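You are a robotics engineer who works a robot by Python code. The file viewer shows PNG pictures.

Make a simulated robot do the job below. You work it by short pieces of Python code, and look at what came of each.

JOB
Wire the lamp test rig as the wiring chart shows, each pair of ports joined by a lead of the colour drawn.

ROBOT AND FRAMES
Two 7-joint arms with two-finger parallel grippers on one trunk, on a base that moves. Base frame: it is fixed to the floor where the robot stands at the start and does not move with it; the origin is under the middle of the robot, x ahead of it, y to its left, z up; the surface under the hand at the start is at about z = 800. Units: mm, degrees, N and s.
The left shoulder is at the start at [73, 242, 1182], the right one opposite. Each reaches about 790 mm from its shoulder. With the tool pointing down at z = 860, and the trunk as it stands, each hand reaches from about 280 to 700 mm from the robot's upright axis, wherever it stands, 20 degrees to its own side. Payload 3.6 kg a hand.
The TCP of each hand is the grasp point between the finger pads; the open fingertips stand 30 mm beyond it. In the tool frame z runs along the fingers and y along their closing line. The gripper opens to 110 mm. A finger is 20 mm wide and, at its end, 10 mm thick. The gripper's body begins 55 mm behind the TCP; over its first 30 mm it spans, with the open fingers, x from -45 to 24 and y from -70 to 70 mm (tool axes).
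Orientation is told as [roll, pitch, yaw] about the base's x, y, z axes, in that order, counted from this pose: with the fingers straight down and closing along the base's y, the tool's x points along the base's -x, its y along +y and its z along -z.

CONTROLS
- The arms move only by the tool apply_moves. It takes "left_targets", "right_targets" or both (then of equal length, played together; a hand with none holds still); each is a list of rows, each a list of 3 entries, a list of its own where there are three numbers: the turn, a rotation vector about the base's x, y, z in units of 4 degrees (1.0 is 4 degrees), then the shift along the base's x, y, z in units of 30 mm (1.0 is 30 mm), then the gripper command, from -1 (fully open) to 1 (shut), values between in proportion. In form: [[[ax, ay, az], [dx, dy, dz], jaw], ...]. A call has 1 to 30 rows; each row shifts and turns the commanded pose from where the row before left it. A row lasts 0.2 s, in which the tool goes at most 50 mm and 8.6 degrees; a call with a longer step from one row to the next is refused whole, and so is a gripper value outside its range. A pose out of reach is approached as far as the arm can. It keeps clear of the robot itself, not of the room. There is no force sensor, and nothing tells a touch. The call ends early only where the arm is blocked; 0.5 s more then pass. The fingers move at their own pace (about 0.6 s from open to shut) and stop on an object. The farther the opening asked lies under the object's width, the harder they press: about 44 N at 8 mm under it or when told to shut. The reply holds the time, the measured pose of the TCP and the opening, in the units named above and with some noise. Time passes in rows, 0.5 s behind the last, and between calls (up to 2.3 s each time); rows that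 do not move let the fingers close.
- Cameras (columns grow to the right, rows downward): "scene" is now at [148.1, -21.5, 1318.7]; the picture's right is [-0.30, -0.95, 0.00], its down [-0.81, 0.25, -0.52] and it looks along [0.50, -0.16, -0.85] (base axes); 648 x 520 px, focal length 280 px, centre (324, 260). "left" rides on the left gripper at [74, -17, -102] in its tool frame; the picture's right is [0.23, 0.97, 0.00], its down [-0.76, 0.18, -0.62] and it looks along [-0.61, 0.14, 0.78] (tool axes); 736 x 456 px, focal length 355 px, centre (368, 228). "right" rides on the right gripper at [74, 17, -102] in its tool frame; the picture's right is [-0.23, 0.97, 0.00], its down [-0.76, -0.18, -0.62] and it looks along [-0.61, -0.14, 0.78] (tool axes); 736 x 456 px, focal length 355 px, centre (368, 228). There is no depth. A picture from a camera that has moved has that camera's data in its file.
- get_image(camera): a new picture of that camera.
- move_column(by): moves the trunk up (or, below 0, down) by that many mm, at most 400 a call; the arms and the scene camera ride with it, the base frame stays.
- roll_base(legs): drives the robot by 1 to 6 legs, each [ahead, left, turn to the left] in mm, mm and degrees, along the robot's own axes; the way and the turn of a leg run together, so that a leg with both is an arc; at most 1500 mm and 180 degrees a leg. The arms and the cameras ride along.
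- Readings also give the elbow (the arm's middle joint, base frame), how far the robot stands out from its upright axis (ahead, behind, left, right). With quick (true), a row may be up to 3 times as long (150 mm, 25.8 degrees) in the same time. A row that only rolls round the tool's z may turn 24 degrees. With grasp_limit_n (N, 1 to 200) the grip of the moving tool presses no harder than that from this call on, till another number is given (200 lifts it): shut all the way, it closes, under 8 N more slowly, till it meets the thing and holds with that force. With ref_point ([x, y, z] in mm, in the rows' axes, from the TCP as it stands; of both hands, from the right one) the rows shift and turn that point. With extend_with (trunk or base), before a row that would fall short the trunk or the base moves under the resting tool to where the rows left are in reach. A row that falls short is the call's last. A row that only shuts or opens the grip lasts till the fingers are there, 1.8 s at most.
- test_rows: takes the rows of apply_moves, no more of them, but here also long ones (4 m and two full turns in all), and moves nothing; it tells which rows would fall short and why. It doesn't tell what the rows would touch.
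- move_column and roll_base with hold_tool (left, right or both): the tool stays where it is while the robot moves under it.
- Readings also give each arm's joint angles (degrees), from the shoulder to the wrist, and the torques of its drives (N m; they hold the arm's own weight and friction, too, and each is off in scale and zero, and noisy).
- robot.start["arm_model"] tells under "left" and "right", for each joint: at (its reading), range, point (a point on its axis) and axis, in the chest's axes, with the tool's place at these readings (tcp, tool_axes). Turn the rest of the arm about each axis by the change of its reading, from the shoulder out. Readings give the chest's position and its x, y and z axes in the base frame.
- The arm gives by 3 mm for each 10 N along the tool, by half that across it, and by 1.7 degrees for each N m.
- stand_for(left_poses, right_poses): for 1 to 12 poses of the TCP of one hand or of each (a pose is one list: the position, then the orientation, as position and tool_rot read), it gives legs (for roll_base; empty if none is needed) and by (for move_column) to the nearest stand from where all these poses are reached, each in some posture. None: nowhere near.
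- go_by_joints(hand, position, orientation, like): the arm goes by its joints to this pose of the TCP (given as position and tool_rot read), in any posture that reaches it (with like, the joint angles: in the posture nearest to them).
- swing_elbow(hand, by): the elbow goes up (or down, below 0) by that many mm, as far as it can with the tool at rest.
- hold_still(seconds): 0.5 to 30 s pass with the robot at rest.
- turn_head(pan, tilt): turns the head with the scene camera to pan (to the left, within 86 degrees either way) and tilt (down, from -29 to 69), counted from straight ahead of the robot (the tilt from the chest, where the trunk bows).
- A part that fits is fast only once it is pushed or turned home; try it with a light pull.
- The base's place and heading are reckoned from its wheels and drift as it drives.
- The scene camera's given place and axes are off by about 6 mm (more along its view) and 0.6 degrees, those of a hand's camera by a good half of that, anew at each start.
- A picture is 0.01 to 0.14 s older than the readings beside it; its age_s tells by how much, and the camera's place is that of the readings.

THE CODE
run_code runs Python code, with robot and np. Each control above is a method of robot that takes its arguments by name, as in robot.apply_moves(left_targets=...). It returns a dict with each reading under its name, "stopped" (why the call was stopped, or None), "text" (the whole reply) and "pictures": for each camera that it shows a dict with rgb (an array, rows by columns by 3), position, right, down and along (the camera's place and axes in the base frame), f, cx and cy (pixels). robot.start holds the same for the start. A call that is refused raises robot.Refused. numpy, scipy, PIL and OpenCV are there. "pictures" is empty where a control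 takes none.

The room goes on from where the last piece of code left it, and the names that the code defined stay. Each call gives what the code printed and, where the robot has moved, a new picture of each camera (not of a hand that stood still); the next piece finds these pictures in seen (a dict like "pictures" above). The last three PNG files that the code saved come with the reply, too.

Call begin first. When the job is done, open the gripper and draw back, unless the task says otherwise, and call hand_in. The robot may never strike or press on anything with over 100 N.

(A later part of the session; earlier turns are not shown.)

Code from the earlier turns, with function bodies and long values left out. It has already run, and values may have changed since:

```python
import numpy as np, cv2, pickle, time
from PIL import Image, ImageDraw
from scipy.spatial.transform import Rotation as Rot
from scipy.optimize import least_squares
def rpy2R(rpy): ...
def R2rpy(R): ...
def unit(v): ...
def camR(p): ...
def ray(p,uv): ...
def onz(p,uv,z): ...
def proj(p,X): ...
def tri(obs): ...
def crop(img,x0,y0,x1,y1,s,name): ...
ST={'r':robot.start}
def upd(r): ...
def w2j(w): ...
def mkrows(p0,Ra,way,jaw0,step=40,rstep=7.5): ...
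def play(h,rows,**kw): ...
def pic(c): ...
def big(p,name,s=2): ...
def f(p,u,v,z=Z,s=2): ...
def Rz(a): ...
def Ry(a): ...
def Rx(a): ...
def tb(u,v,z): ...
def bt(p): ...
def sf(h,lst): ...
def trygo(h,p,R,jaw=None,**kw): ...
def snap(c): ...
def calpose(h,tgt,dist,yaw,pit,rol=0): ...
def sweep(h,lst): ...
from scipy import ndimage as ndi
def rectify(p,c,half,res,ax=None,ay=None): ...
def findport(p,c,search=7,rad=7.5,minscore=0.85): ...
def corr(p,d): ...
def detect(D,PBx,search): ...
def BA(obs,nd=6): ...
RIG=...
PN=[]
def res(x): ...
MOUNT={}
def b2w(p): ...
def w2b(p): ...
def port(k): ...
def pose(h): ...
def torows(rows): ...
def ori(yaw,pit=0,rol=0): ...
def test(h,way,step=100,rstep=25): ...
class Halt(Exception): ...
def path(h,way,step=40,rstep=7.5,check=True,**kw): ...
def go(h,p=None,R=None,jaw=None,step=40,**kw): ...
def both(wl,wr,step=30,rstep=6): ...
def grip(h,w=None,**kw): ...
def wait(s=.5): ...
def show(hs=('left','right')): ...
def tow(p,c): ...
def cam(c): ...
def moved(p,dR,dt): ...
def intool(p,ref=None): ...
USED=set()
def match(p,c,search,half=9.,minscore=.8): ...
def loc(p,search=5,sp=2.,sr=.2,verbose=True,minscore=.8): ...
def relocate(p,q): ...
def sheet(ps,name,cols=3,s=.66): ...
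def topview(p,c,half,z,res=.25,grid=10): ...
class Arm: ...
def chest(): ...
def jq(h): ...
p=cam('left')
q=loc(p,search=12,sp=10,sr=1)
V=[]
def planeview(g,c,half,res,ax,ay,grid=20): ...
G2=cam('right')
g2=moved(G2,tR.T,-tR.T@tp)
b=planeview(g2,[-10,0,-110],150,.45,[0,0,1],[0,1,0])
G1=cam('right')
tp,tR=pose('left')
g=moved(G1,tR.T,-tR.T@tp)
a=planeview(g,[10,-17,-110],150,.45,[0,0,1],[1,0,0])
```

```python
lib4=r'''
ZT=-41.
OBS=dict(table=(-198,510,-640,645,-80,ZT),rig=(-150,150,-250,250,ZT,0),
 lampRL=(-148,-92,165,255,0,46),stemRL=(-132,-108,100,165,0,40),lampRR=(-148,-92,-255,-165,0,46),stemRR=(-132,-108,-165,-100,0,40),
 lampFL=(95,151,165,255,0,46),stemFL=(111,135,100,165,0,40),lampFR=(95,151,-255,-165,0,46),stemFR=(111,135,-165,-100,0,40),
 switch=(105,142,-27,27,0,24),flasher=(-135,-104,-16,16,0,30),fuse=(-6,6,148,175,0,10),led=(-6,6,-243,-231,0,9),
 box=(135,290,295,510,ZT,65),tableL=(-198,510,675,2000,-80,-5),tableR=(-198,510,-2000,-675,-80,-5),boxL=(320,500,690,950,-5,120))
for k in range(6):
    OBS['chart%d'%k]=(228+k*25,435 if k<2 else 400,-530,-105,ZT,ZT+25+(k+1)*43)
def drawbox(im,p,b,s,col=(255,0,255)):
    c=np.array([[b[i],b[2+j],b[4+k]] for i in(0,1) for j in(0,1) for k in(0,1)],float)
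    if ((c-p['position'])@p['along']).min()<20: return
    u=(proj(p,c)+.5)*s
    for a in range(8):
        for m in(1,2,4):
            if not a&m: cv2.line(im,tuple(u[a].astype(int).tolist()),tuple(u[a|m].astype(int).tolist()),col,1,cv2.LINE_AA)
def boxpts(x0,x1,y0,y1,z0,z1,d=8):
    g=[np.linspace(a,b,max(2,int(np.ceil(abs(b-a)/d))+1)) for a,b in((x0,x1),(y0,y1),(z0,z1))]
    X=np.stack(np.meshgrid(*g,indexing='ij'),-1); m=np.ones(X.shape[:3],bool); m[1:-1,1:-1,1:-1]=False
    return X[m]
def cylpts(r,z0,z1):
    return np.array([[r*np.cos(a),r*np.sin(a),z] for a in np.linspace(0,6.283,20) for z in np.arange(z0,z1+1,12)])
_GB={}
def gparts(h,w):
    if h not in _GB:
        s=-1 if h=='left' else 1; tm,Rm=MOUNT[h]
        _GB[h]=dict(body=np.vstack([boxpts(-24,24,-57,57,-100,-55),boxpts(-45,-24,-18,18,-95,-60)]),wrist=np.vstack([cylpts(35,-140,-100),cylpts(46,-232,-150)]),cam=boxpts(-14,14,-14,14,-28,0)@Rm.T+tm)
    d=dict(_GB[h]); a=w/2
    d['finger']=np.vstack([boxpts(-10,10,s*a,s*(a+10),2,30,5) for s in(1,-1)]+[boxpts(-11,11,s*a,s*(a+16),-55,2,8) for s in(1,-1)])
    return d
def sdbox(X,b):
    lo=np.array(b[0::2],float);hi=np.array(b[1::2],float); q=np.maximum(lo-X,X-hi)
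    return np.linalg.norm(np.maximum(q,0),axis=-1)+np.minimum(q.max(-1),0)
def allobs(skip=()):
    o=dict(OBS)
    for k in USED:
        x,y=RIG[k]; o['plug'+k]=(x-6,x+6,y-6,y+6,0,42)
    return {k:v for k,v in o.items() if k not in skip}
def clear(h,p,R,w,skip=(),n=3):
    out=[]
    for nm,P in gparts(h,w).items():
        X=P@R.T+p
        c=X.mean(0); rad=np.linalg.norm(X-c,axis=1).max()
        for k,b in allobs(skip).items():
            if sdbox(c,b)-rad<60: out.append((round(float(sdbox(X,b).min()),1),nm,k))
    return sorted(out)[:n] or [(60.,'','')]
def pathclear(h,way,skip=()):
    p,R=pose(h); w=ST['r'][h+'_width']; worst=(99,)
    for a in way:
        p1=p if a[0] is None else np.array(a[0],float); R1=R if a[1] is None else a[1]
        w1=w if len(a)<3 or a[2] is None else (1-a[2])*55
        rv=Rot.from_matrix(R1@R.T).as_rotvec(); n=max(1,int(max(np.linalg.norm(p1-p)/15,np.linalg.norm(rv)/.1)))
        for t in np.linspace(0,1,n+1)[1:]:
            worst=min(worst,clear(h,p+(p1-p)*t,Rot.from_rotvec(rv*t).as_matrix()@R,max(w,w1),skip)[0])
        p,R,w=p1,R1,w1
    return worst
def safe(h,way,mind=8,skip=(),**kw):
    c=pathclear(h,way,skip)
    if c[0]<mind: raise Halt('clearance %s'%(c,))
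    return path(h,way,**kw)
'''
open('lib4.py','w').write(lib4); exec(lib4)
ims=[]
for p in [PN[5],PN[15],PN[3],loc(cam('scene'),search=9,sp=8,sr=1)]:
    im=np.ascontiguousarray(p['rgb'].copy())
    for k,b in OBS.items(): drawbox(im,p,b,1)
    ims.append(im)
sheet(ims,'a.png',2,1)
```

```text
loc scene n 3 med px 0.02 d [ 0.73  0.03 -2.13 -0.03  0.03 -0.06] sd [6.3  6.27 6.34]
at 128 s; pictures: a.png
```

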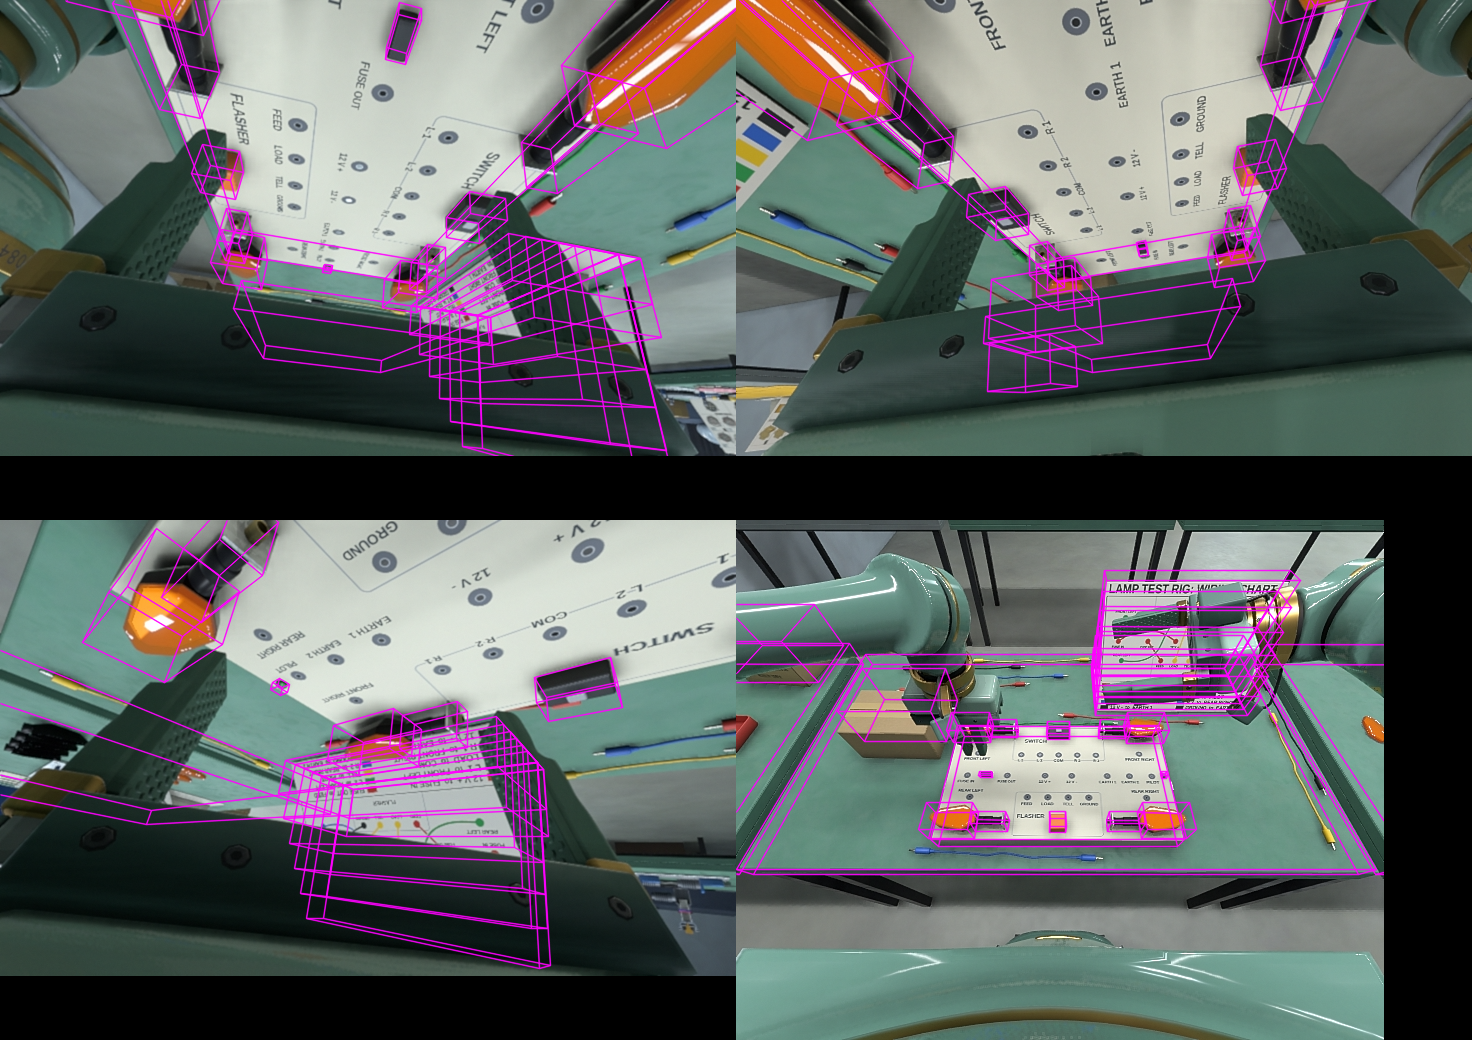

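```python
OBS['box']=(75,218,278,522,ZT,65)
go('right',[-50,-300,250],ori(45,-20),jaw=w2j(40))
def tiplow(R,w): 
    c=np.array([[x,y,30.] for x in(-10,10) for y in(-w/2-10,w/2+10)]); return (c@R.T)[:,2].min()
def tablegrasp(c,R,w=26,gap=1.5):
    # TCP so that the finger centre line passes the plug axis at c, lowest finger corner 'gap' above the table
    z=ZT+gap-tiplow(R,w); k=(c[2]-z)/R[2,2]
    return np.array(c,float)-k*R[:,2],k
R=ori(-92,-8); p,k=tablegrasp([-161.3,278,-35],R); print(p,k,clear('left',p,R,26,n=5))
safe('left',[([-150,300,150],R,w2j(26)),(p-R[:,2]*25,R)]); wait(); show('left')
v=cam('left')
im=topview(v,(-161,278),40,-35,.15); Image.fromarray(im).save('a.png')
```

```text
[-161.17  281.74   -8.4 ] 26.86118427069013 [(1.5, 'finger', 'table'), (9.3, 'body', 'lampRL'), (15.7, 'finger', 'lampRL'), (16.9, 'finger', 'rig'), (51.3, 'body', 'rig')]
left [-158.6  284.1   16.5] [  0.1  -8.3 -92.2] w 26.0 q [45, 71, -74, 125, 86, -79, -15] elb [-331.  523.  301.]
t 135.2 base [-471.   -4.] 0.2 chest z 1240.4
at 135 s; pictures: scene, right, left, a.png
```

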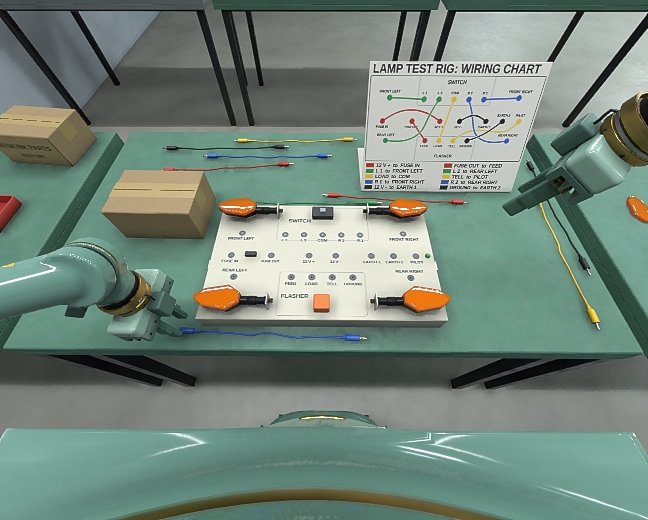

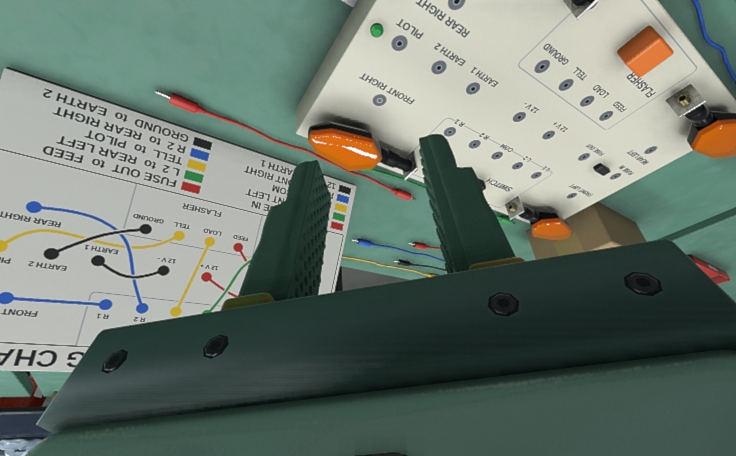

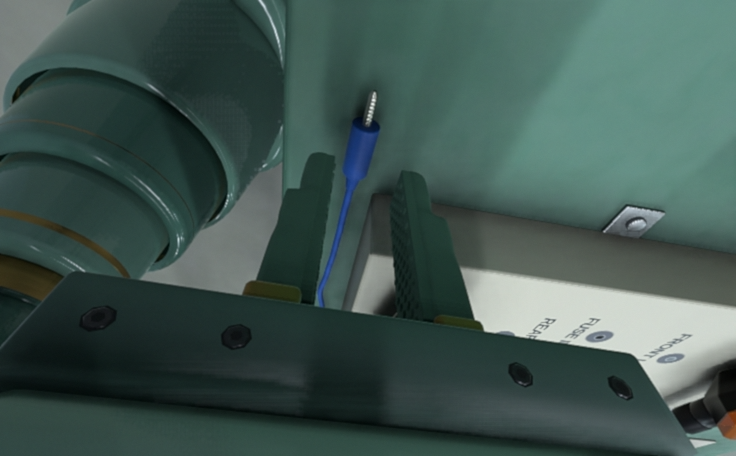

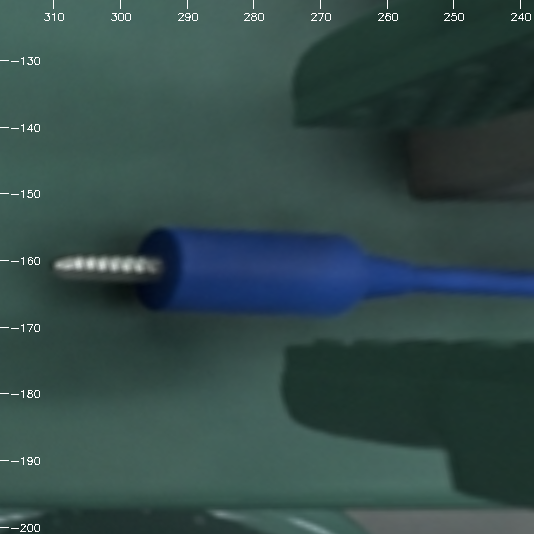

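```python
VV=[loc(x,minscore=.7) for x in V+[v]]
Image.fromarray(np.hstack([topview(x,(-161,278),35,-35,.15) for x in VV])).save('a.png')
for x in VV: print(x['position'])
```

```text
loc: too few 0
loc left n 2 med px 0.04 d [ 0.89  0.77 -0.65  0.05  0.05  0.05] sd [1.29 0.8  1.21]
loc left n 5 med px 0.03 d [ 0.23  0.22 -0.45  0.04  0.08  0.02] sd [0.38 0.8  0.58]
[-180.15  270.9   168.83]
[-176.73  292.03  168.  ]
[-170.97  376.03  104.24]
at 135 s; pictures: a.png
```

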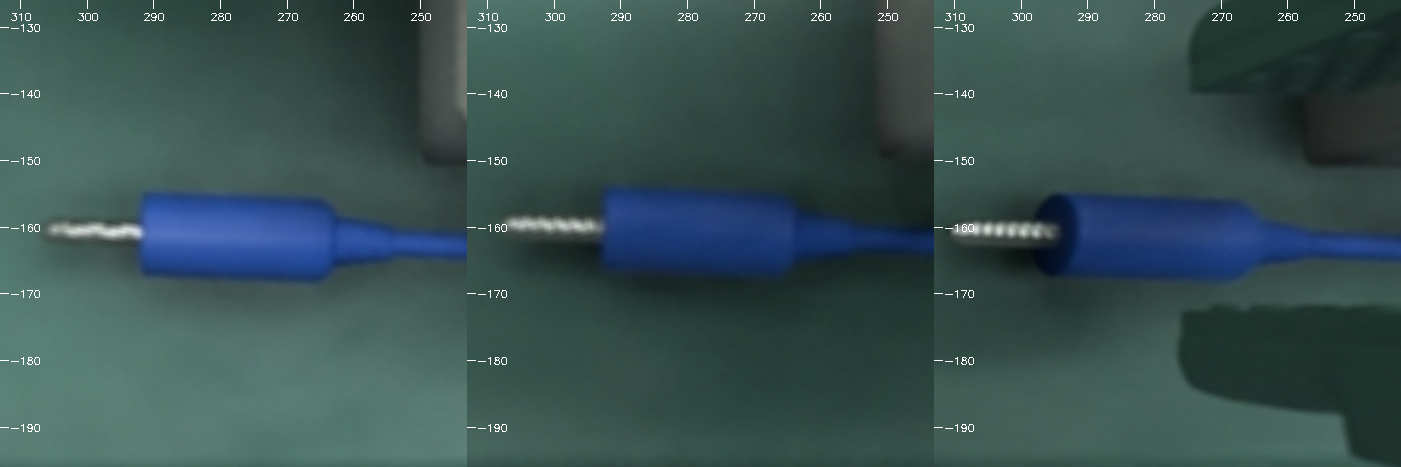

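```python
ZT=-45.
for k in OBS:
    b=list(OBS[k]); b=[ZT if x==-41. else x for x in b]; OBS[k]=tuple(b)
R=ori(-92,-8); p,k=tablegrasp([-161.3,281,-39],R); print(p,k,clear('left',p,R,26,n=5))
go('left',p,R,step=10); show('left')
print(grip('left'))
v=cam('left')
go('left',p+[-5,0,60],R,step=15); show('left')
crop(v['rgb'],250,60,500,300,3,'a.png')
```

```text
[-161.17  284.74  -12.4 ] 26.86118427069013 [(1.5, 'finger', 'table'), (6.3, 'body', 'lampRL'), (19.4, 'finger', 'lampRL'), (19.9, 'finger', 'rig'), (48.4, 'body', 'rig')]
left [-162.3  284.8  -10.8] [  0.1  -7.7 -92.2] w 26.0 q [42, 69, -75, 122, 81, -76, -16] elb [-332.  520.  287.]
t 136.1 base [-471.   -4.] 0.2 chest z 1240.3
10.9
left [-167.5  285.    49.2] [  0.1  -7.9 -91.7] w 10.9 q [48, 74, -72, 131, 90, -83, -12] elb [-336.  529.  316.]
t 137.9 base [-471.   -4.] 0.2 chest z 1240.3
at 138 s; pictures: scene, left, a.png
```

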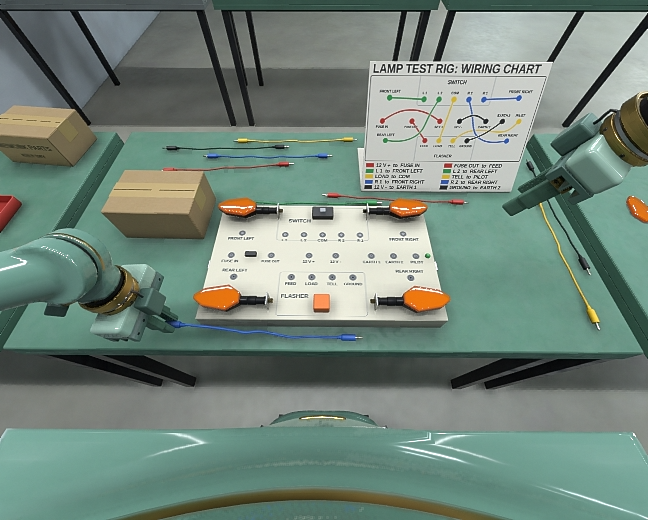

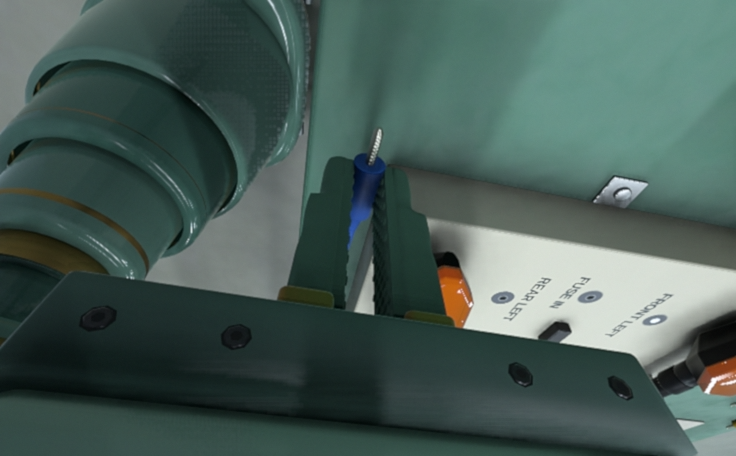

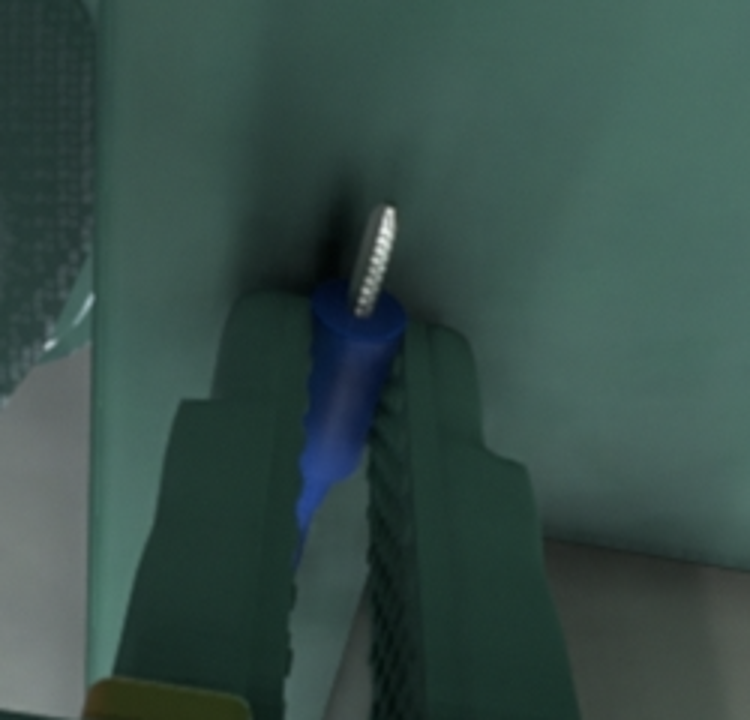

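```python
safe('left',[([-175,240,150],ori(-92,-8))],step=20); wait(); a=cam('scene')
safe('left',[([-175,150,270],ori(-92,-8))],step=20); wait(); b=cam('scene')
safe('left',[([-170,60,380],ori(-92,-8)),([-150,60,470],ori(-92,-8))],step=15); wait(1); c=cam('scene')
show()
sheet([a,b],'a.png',2,1)
```

```text
Traceback (most recent call last):
  File "code26", line 4, in <module>
    safe('left',[([-170,60,380],ori(-92,-8)),([-150,60,470],ori(-92,-8))],step=15); wait(1); c=cam('scene')
    ~~~~^^^^^^^^^^^^^^^^^^^^^^^^^^^^^^^^^^^^^^^^^^^^^^^^^^^^^^^^^^^^^^^^^^^^^^^^^^
Halt: left hand would fall short: row 3 (row 3: joint 5 at its end (1 is at the shoulder); short by 39.0 mm and 0.0 degrees; another posture of the arm reaches the last pose; with extend_with the robot looks for a place from which the rows are in reach)
at 143 s; pictures: scene, left
```

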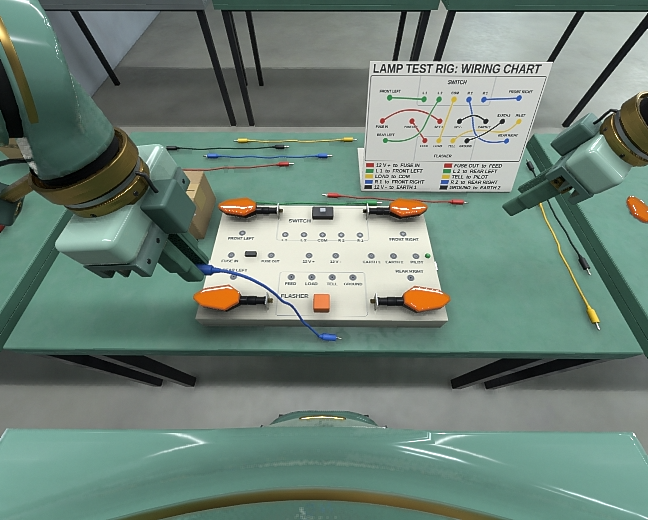

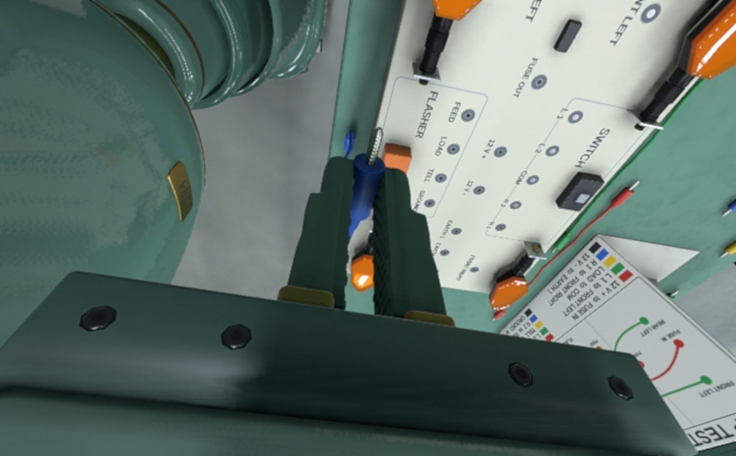

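```python
r=upd(robot.move_column(by=140)); print(r['stopped']); show()
wait(1); a=cam('right')
safe('left',[([-90,110,420],ori(-92,-8))],step=10); wait(1); show('left')
S=[]
for i in range(4): S.append(cam('scene')); wait(.5)
sheet([s['rgb'][100:400,150:450] for s in S],'a.png',4,1.2)
```

```text
None
left [-173.9  148.3  410.3] [  0.1  -8.  -92.1] w 10.9 q [102, 50, -86, 135, 136, -103, 26] elb [-227.  459.  574.]
right [ -47.3 -301.   388.1] [  0.  -20.1  45.1] w 40.0 q [71, 69, -59, 117, 119, -100, 32] elb [-312. -532.  501.]
t 145.2 base [-471.   -4.] 0.2 chest z 1380.2
left [-88.8 109.9 419.2] [  0.1  -8.  -92.1] w 10.9 q [101, 38, -87, 114, 136, -106, 18] elb [-184.  409.  577.]
t 151.2 base [-471.   -4.] 0.2 chest z 1379.2
at 155 s; pictures: scene, right, left, a.png
```

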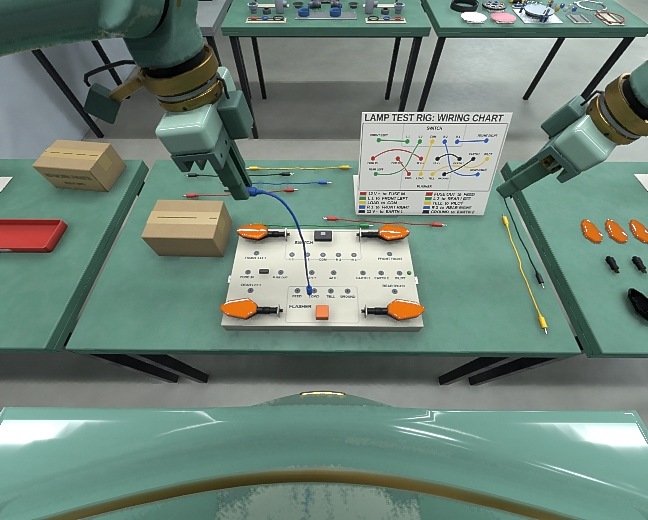

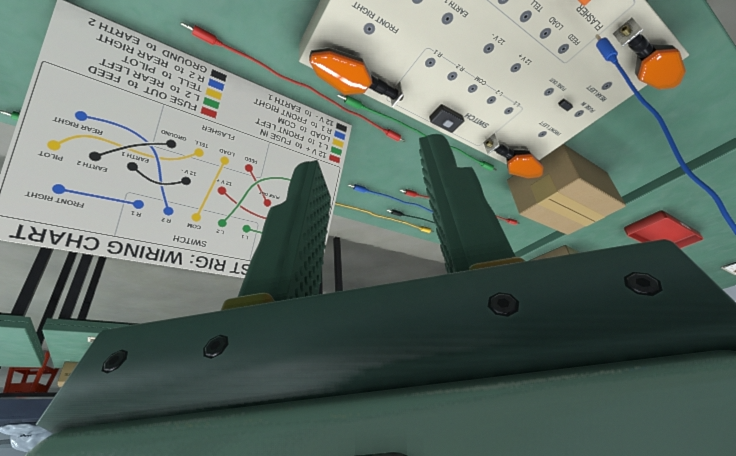

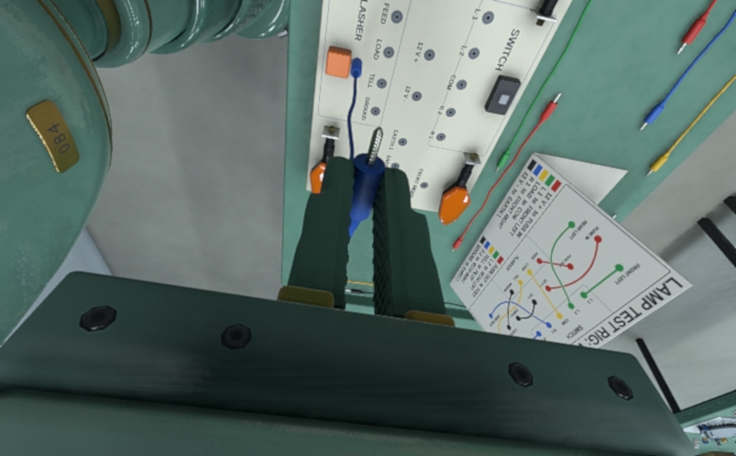

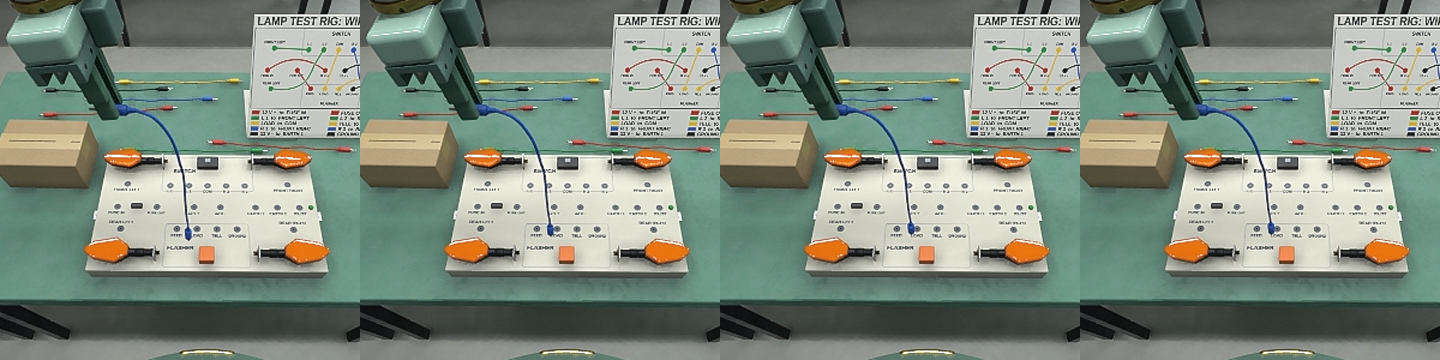

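```python
X,e=tri([(tow(seen['left'],'left'),(357,68)),(tow(seen['right'],'right'),(605,48)),(tow(seen['scene'],'scene'),(309.5,290))]); print(X,e)
R=ori(60,-35)
GP=np.array([0,0,21.])
p=X-R@GP
safe('right',[(p-R[:,2]*70,R)]); show('right')
S=[]
for i in range(8): wait(.5); S.append(cam('right'))
sheet([s['rgb'][0:260,300:460] for s in S],'a.png',8,1.1)
```

```text
[-95.21  28.38  89.14] [0.85, 0.93, 0.11]
right [-124.   -18.7  166. ] [ -0.2 -34.7  60. ] w 40.0 q [39, 32, -74, 117, 54, -73, 39] elb [-268. -391.  318.]
t 157.1 base [-471.   -4.] 0.2 chest z 1379.3
at 161 s; pictures: scene, right, a.png
```

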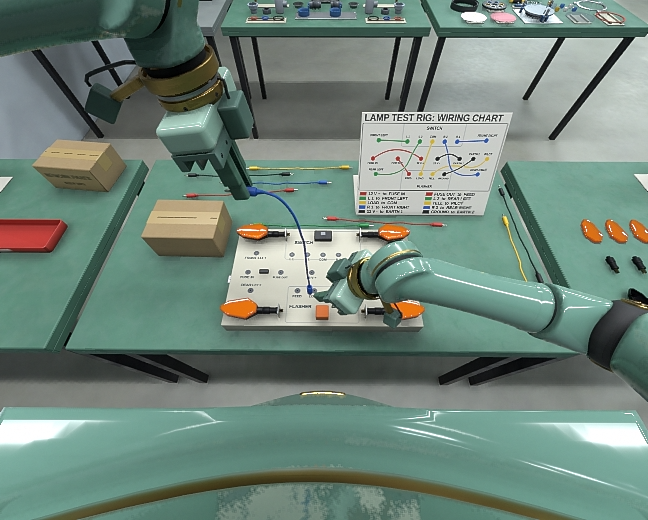

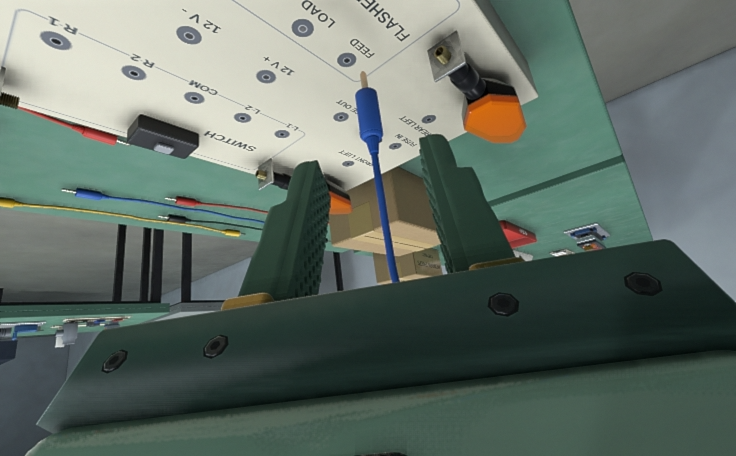

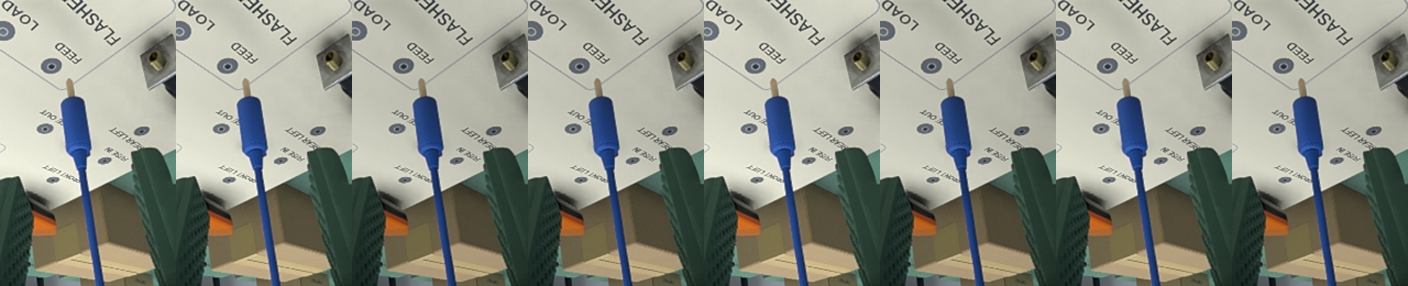

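```python
lib5=r'''
PL=dict(r=6.1,L=26.,pin=15.5,rp=2.)
def plugness(rgb,col):
    x=rgb.astype(np.float32); R,G,B=x[...,0],x[...,1],x[...,2]; s=R+G+B+40
    if col=='blue': return (B-np.maximum(R,G))/s/.14
    if col=='red': return (R-np.maximum(B,G))/s/.22
    if col=='green': return (G-np.maximum(R,B))/s/.13
    if col=='yellow': return (np.minimum(R,G)-B)/s/.2
    if col=='black': return (1.6-np.maximum(0,G-R)/s/.06)-s/330
def perp(d):
    a=np.cross(d,[1,0,0] if abs(d[0])<.8 else [0,1,0]); a=unit(a); return a,np.cross(d,a)
def plugsil(o,F,d):
    # F front face centre, d towards pin tip; returns points, outward 3D dirs, kind (0 body,1 pin)
    v=o-F; ax=v@d; v=v-ax*d; Dd=np.linalg.norm(v); v=v/Dd; w=np.cross(d,v); P=[];N=[];K=[]
    r=PL['r']
    for s,rr,k in [(s,r,0) for s in np.arange(1.5,25,2.)]+[(-s,PL['rp'],1) for s in np.arange(3,12.5,1.5)]+[(s,3.55-(s-28.5)*.1,2) for s in (32,34,36)]:
        for sg in(1,-1):
            n=rr/Dd*v+sg*np.sqrt(1-(rr/Dd)**2)*w; P.append(F-s*d+rr*n);N.append(n);K.append(k)
    sg=1 if ax<0 else -1
    for a in np.radians([-62,-50,-38,-26,-13,0,13,26,38,50,62]):
        if sg<0 and abs(a)<.5: continue
        n=sg*np.cos(a)*v+np.sin(a)*w; t=np.cross(d,n); X=F+r*n; m=unit(np.cross(t,X-o)); m*=np.sign(m@(d+.05*n))
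        P.append(X);N.append(m);K.append(3)
    P.append(F+d*PL['pin']);N.append(d);K.append(4)
    return np.array(P),np.array(N),np.array(K)
def raybox(o,X,b):
    lo=np.array(b[0::2],float);hi=np.array(b[1::2],float); D=X-o; D=np.where(np.abs(D)<1e-9,1e-9,D)
    t0=(lo-o)/D;t1=(hi-o)/D; a=np.minimum(t0,t1).max(-1); c=np.maximum(t0,t1).min(-1)
    return (a<c)&(a<1)&(c>0)
def hidden(p,F,d,P,K,hands):
    o=p['position']; m=np.zeros(len(P),bool)
    for tp,tR,w in hands:
        oo=(o-tp)@tR; XX=(P-tp)@tR; a=w/2-.3
        for b in [(-10.5,10.5,a,a+11,-5,30.5),(-10.5,10.5,-a-11,-a,-5,30.5),(-11,11,a,a+16,-55,1),(-11,11,-a-16,-a,-55,1),(-24,24,-57,57,-100,-55)]: m|=raybox(oo,XX,b)
    v=o-F; ax=v@d; rad=np.linalg.norm(v-ax*d); s=(P-F)@d
    if ax<0: m|=((K==1)|(K==4))&(s<-ax/rad*PL['r']+1)
    else: m|=(K==2)&(-s<PL['L']+ax/rad*PL['r']+2)
    uv=proj(p,P); H,W=p['rgb'].shape[:2]
    return m|(uv[:,0]<3)|(uv[:,0]>W-4)|(uv[:,1]<3)|(uv[:,1]>H-4)
def samp(img,uv):
    return cv2.remap(img,uv[...,0].astype(np.float32),uv[...,1].astype(np.float32),cv2.INTER_LINEAR,borderMode=cv2.BORDER_REPLICATE)
def fitplug(views,col,F,d,hands=None,sp=(6,6,6),sa=12,rng=(5,3,1.8,1.2,1.2),ylock=None,verbose=True):
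    F0=np.array(F,float);d0=unit(d);a,b=perp(d0); x=np.zeros(5)
    hands=hands or [[] for _ in views]
    un=lambda x:(F0+x[:3],unit(d0+np.radians(x[3])*a+np.radians(x[4])*b))
    IM=[p['rgb'].astype(np.float32) for p in views]; PN_=[np.clip(plugness(p['rgb'],col),0,1) for p in views]
    for rg in rng:
        F,d=un(x); T=[]
        for p,im,pn,hs in zip(views,IM,PN_,hands):
            P,N,K=plugsil(p['position'],F,d); uv=proj(p,P); n=proj(p,P+N*.1)-uv; n/=np.linalg.norm(n,axis=1)[:,None]
            pm=p['f']/((F-p['position'])@p['along']); rp=max(1.5,rg*pm); t=np.arange(-rp,rp+.01,.2)
            U=uv[:,None]+t[None,:,None]*n[:,None]; dn=n[:,None]
            g=np.linalg.norm(samp(im,U+.7*dn)-samp(im,U-.7*dn),axis=-1)
            g=ndi.gaussian_filter1d(g,1.5,axis=1)
            e=max(1.6,.7*pm); gate=np.clip(samp(pn,U-e*dn)-samp(pn,U+e*dn),0,1)
            isb=((K==0)|(K==2)|(K==3))[:,None]
            pk=np.zeros_like(g,bool); pk[:,1:-1]=(g[:,1:-1]>=g[:,:-2])&(g[:,1:-1]>=g[:,2:])
            sc=np.where(isb,gate*np.minimum(g,60),np.minimum(g,30))*pk*np.exp(-.5*(t/rp)**2*np.where(isb,1,3))
            j=sc.argmax(1); i=np.arange(len(P)); ok=(sc[i,j]>6)&~hidden(p,F,d,P,K,hs)
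            if rg>2: ok&=isb[:,0]
            wt=np.array([1,.6,.6,1.3,1.])[K]
            T.append((p,U[i,j],n,ok,wt,K))
        def res(x):
            F,d=un(x); o=[x[:3]/np.array(sp),x[3:]/sa]
            if ylock is not None: o.append([(F[1]-d[1]*12-ylock)/.3,d[1]/.012])
            for p,u,n,ok,wt,K in T:
                P,_,K2=plugsil(p['position'],F,d)
                if len(P)!=len(u): o.append(np.zeros(ok.sum())); continue
                o.append((((proj(p,P)-u)*n).sum(1)*wt/.5)[ok])
            return np.concatenate(o)
        s=least_squares(res,x,loss='soft_l1' if rg>2 else 'cauchy',f_scale=1.5); x=s.x
    F,d=un(x); sd=np.sqrt(np.diag(np.linalg.inv(s.jac.T@s.jac)))
    if verbose: print('plug F',F,'d',d.round(3),'n',[np.bincount(t[5][t[3]],minlength=5).tolist() for t in T],'med %.2f'%(np.median(np.abs(s.fun[5:]))*.5),'sd',sd)
    fitplug.T=T; fitplug.sd=sd
    return F,d
def plugcrop(p,F,d,pts=None,half=32,size=330,marks=()):
    c=proj(p,F-d*8); hp=half*p['f']/((F-p['position'])@p['along']); s=size/2/hp
    A=np.array([[s,0,size/2-s*c[0]],[0,s,size/2-s*c[1]]]); im=cv2.warpAffine(p['rgb'],A,(size,size),flags=cv2.INTER_CUBIC)
    if im.mean()<75: im=(255*(im/255.)**.7).astype(np.uint8)
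    tr=lambda u:tuple(np.round((A[:,:2]@u+A[:,2])*8).astype(int).tolist())
    P,N,K=plugsil(p['position'],F,d)
    for u in proj(p,P): cv2.circle(im,tr(u),10,(255,0,255),-1,cv2.LINE_AA,3)
    for X in marks: cv2.circle(im,tr(proj(p,X)),14,(0,255,255),-1,cv2.LINE_AA,3)
    return im
def coarse(views,col,F,d,rad=20,step=2.):
    # grid search of the body position by colour
    g=np.arange(-rad,rad+.1,step); G=np.stack(np.meshgrid(g,g,g,indexing='ij'),-1).reshape(-1,3); tot=np.zeros(len(G))
    for p in views:
        pn=np.clip(plugness(p['rgb'],col),0,1); v=p['position']-F; v=unit(v-(v@d)*d); w=np.cross(d,v)
        ins=[-s*d+k*w for s in(3,8,13,18,23) for k in(-4,0,4)]; outs=[-s*d+k*w for s in(3,13,23,36) for k in(-9,9)]+[7*d+k*w for k in(-4,0,4)]
        f=lambda L:samp(pn,proj(p,F+G[:,None]+np.array(L)[None])).mean(1)
        tot+=f(ins)-f(outs)
    tot=tot/len(views); i=np.argmax(tot-.03*np.linalg.norm(G,axis=1)/rad); print('coarse',G[i],'score %.2f'%tot[i])
    return F+G[i]
def handof(h): return (*pose(h),ST['r'][h+'_width'])
'''
open('lib5.py','w').write(lib5); exec(lib5)
v1=S[-1]; h1=handof('right')
R2=ori(90,-35); p=X-R2@GP
safe('right',[(p-R2[:,2]*70,R2)]); wait(); v2=cam('right'); h2=handof('right')
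v1=loc(v1);v2=loc(v2)
dn=np.array([0,0,-1.])
F=coarse([v1,v2],'blue',X+13*dn,dn)
F,d=fitplug([v1,v2],'blue',F,dn,[[h1],[h2]])
sheet([plugcrop(v,F,d,size=500) for v in (v1,v2)],'a.png',2,1)
```

```text
loc right n 29 med px 0.03 d [ 1.24 -0.89 -0.25  0.    0.07  0.09] sd [0.16 0.16 0.15]
loc right n 28 med px 0.03 d [ 1.34 -1.11  1.23 -0.03  0.06  0.13] sd [0.19 0.15 0.18]
coarse [2. 0. 0.] score 1.00
plug F [-93.05  30.25  73.6 ] d [-0.01 -0.   -1.  ] n [[24, 10, 6, 11, 1], [24, 10, 6, 11, 1]] med 0.30 sd [0.09 0.21 0.16 0.78 0.35]
at 163 s; pictures: scene, right, a.png
```

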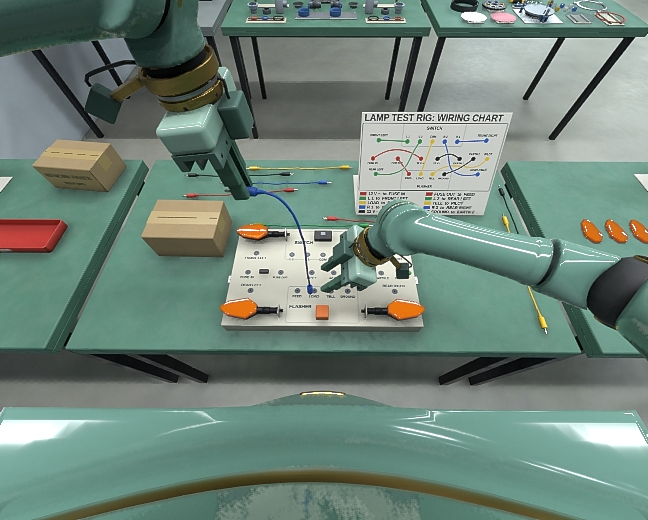

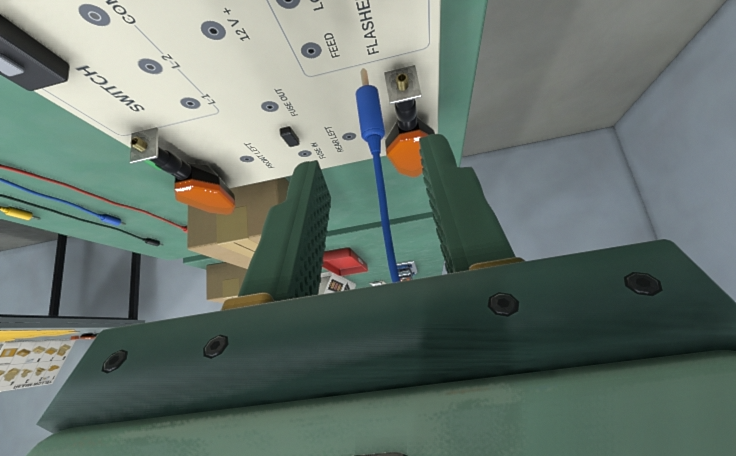

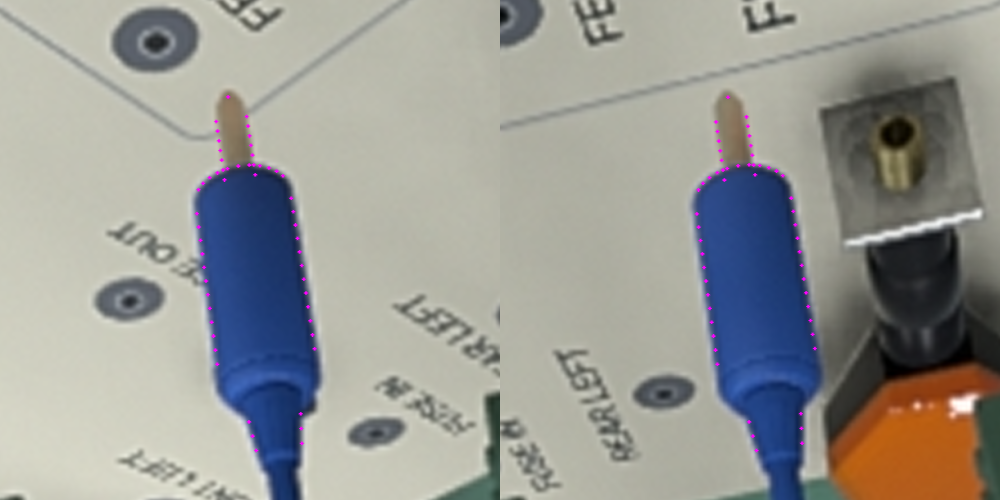

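```python
def kres(F,d):
    for p,u,n,ok,wt,K in fitplug.T:
        P,_,_=plugsil(p['position'],F,d); e=((u-proj(p,P))*n).sum(1)*((F-p['position'])@p['along'])/p['f']
        print([round(float(np.median(e[ok&(K==k)])),2) if (ok&(K==k)).any() else None for k in range(5)])
kres(F,d)
PL.update(r=6.25,pin=16.2)
F,d=fitplug([v1,v2],'blue',F,d,[[h1],[h2]]); kres(F,d)
GP=np.array([-1,0,21.]); TH_=32; SG=18
R=ori(75,-TH_); p=F-d*SG-R@GP-v2['dx'][:3]
safe('right',[(p-R[:,2]*50,R),(p,R,None,10)]); wait(); 
e=p-pose('right')[0]; print(e)
v=cam('right'); vs=cam('scene')
print(grip('right')); wait(); v3=cam('right')
Ft=GP+SG*np.array([np.sin(np.radians(TH_)),0,np.cos(np.radians(TH_))]); dt=unit(Ft-GP)
sheet([plugcrop(intool(x),Ft,dt,size=500) for x in (v,v3)],'a.png',2,1)
```

```text
[0.31, -0.15, 0.15, -0.03, 0.86]
[0.27, -0.07, 0.21, 0.03, 0.79]
plug F [-93.    30.37  73.65] d [-0.01 -0.   -1.  ] n [[24, 10, 6, 11, 1], [24, 10, 6, 11, 1]] med 0.16 sd [0.08 0.18 0.14 0.65 0.3 ]
[0.09, -0.15, 0.13, -0.03, 0.3]
[0.16, -0.08, 0.22, -0.07, 0.36]
[-0.3  -1.66 -0.92]
11.4
at 167 s; pictures: scene, right, a.png
```

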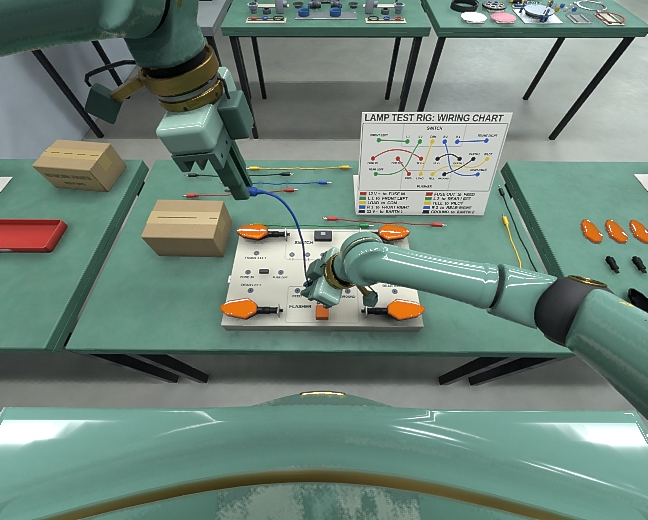

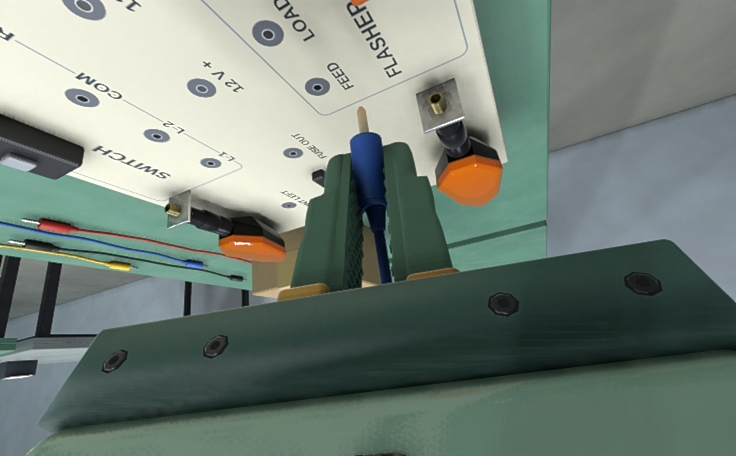

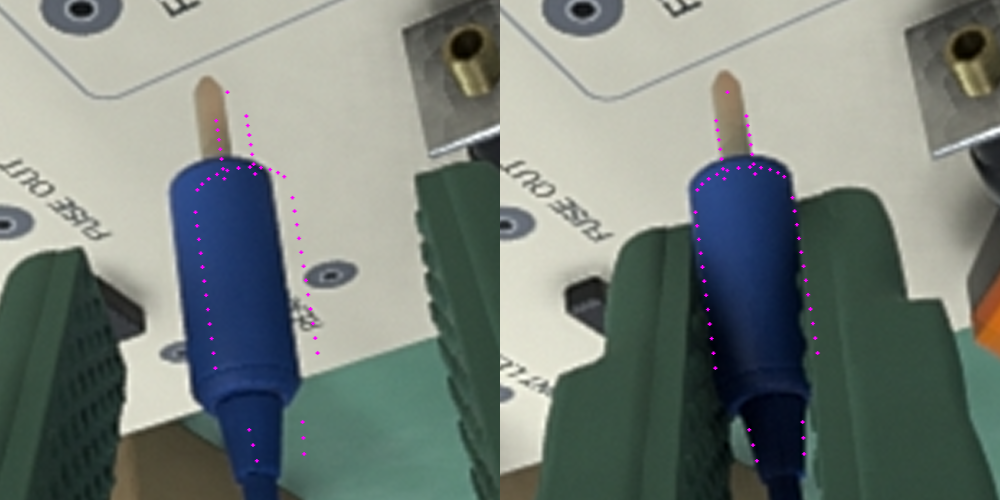

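```python
both([([-70,170,330],ori(-92,-30)),([-60,110,200],ori(-92,-60))],[([-80,-60,220],ori(85,-25)),([-60,-60,340],ori(90,-10))],step=20,rstep=5)
wait(); show()
big(cam('scene'),'a.png',2)
```

```text
left [-61.4 110.1 198.2] [ -0.1 -59.8 -92.1] w 10.9 q [42, 46, -64, 93, 132, -59, -62] elb [-277.  441.  362.]
right [-59.9 -59.7 339.5] [  0.3 -10.1  90.3] w 11.5 q [85, 28, -84, 105, 120, -102, 18] elb [-153. -369.  507.]
t 170.3 base [-471.   -4.] 0.2 chest z 1379.2
at 170 s; pictures: scene, right, left, a.png
```

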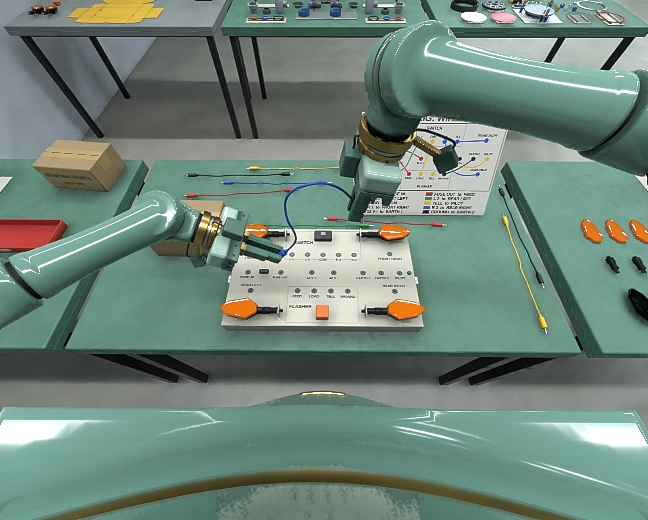

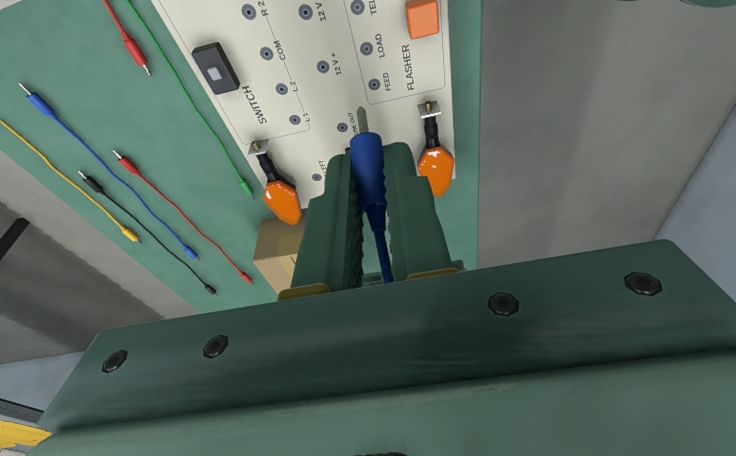

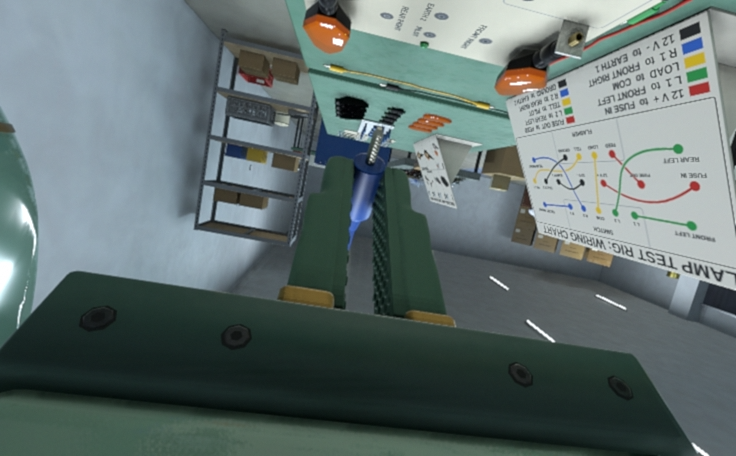

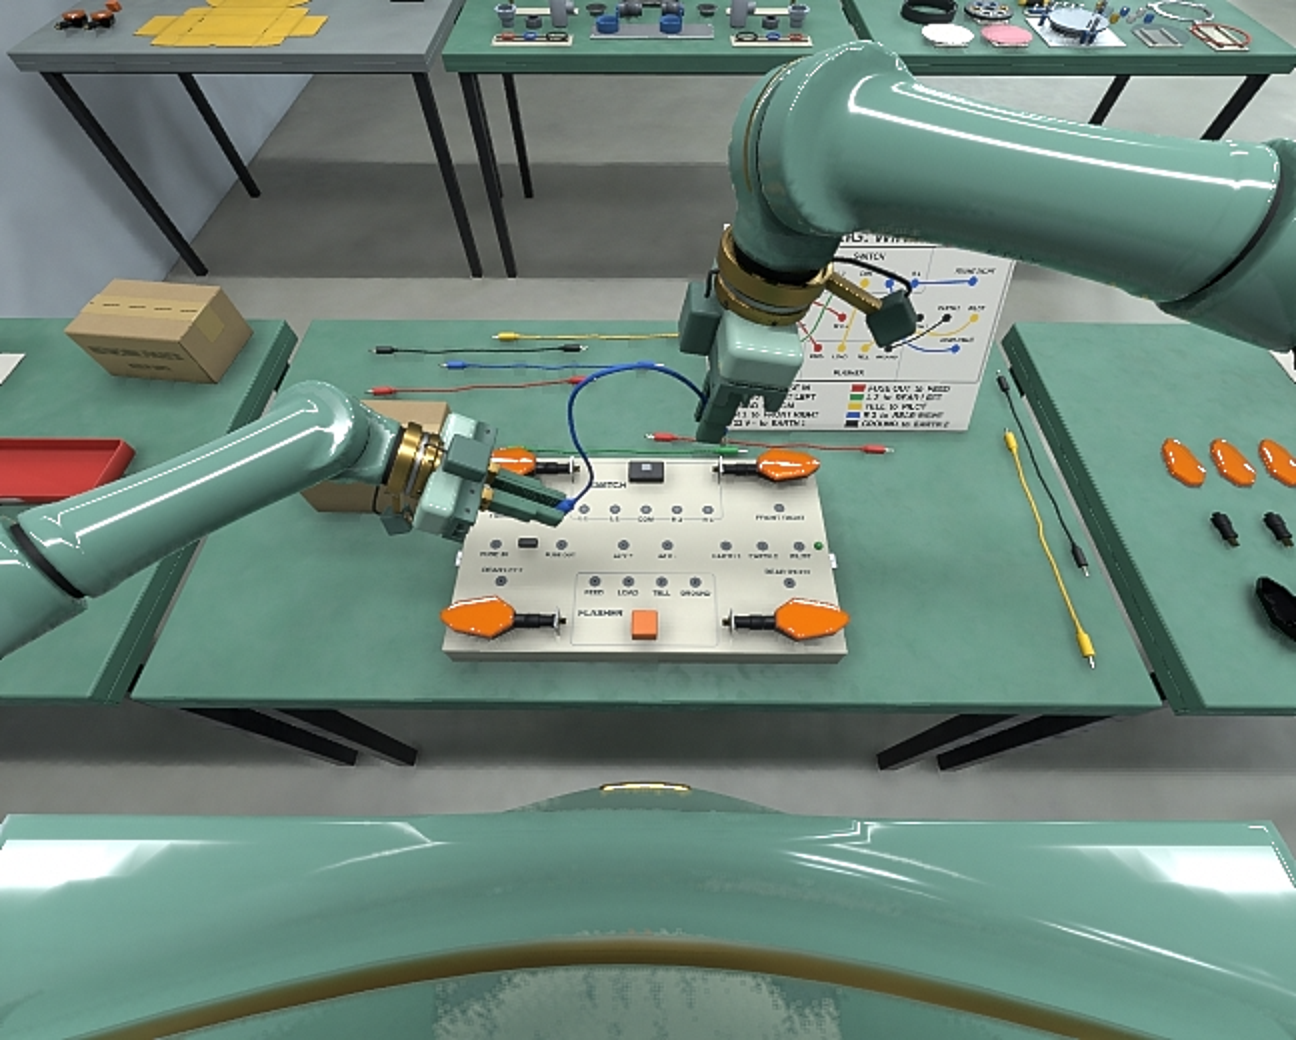

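```python
go('right',[-60,-60,365],step=15)
go('left',[-60,100,165],step=15)
grip('left',44)
X=np.array([-60,72,140.])
Ra=ori(-90,-TH_); Rb=ori(-55,-TH_)
safe('left',[([-60,140,190],None),(X-Ra@GP-Ra[:,2]*70,Ra)],step=15); wait(4)
a=cam('left'); s=cam('scene'); show()
```

```text
left [-59.6 120.4 217.2] [  0.  -32.  -89.9] w 43.6 q [62, 47, -80, 104, 106, -67, -22] elb [-236.  446.  425.]
right [-59.1 -59.6 364.9] [  0.3 -10.1  90.3] w 11.4 q [89, 28, -84, 105, 124, -104, 19] elb [-153. -368.  526.]
t 180.0 base [-471.   -4.] 0.2 chest z 1381.5
at 180 s; pictures: scene, right, left
```

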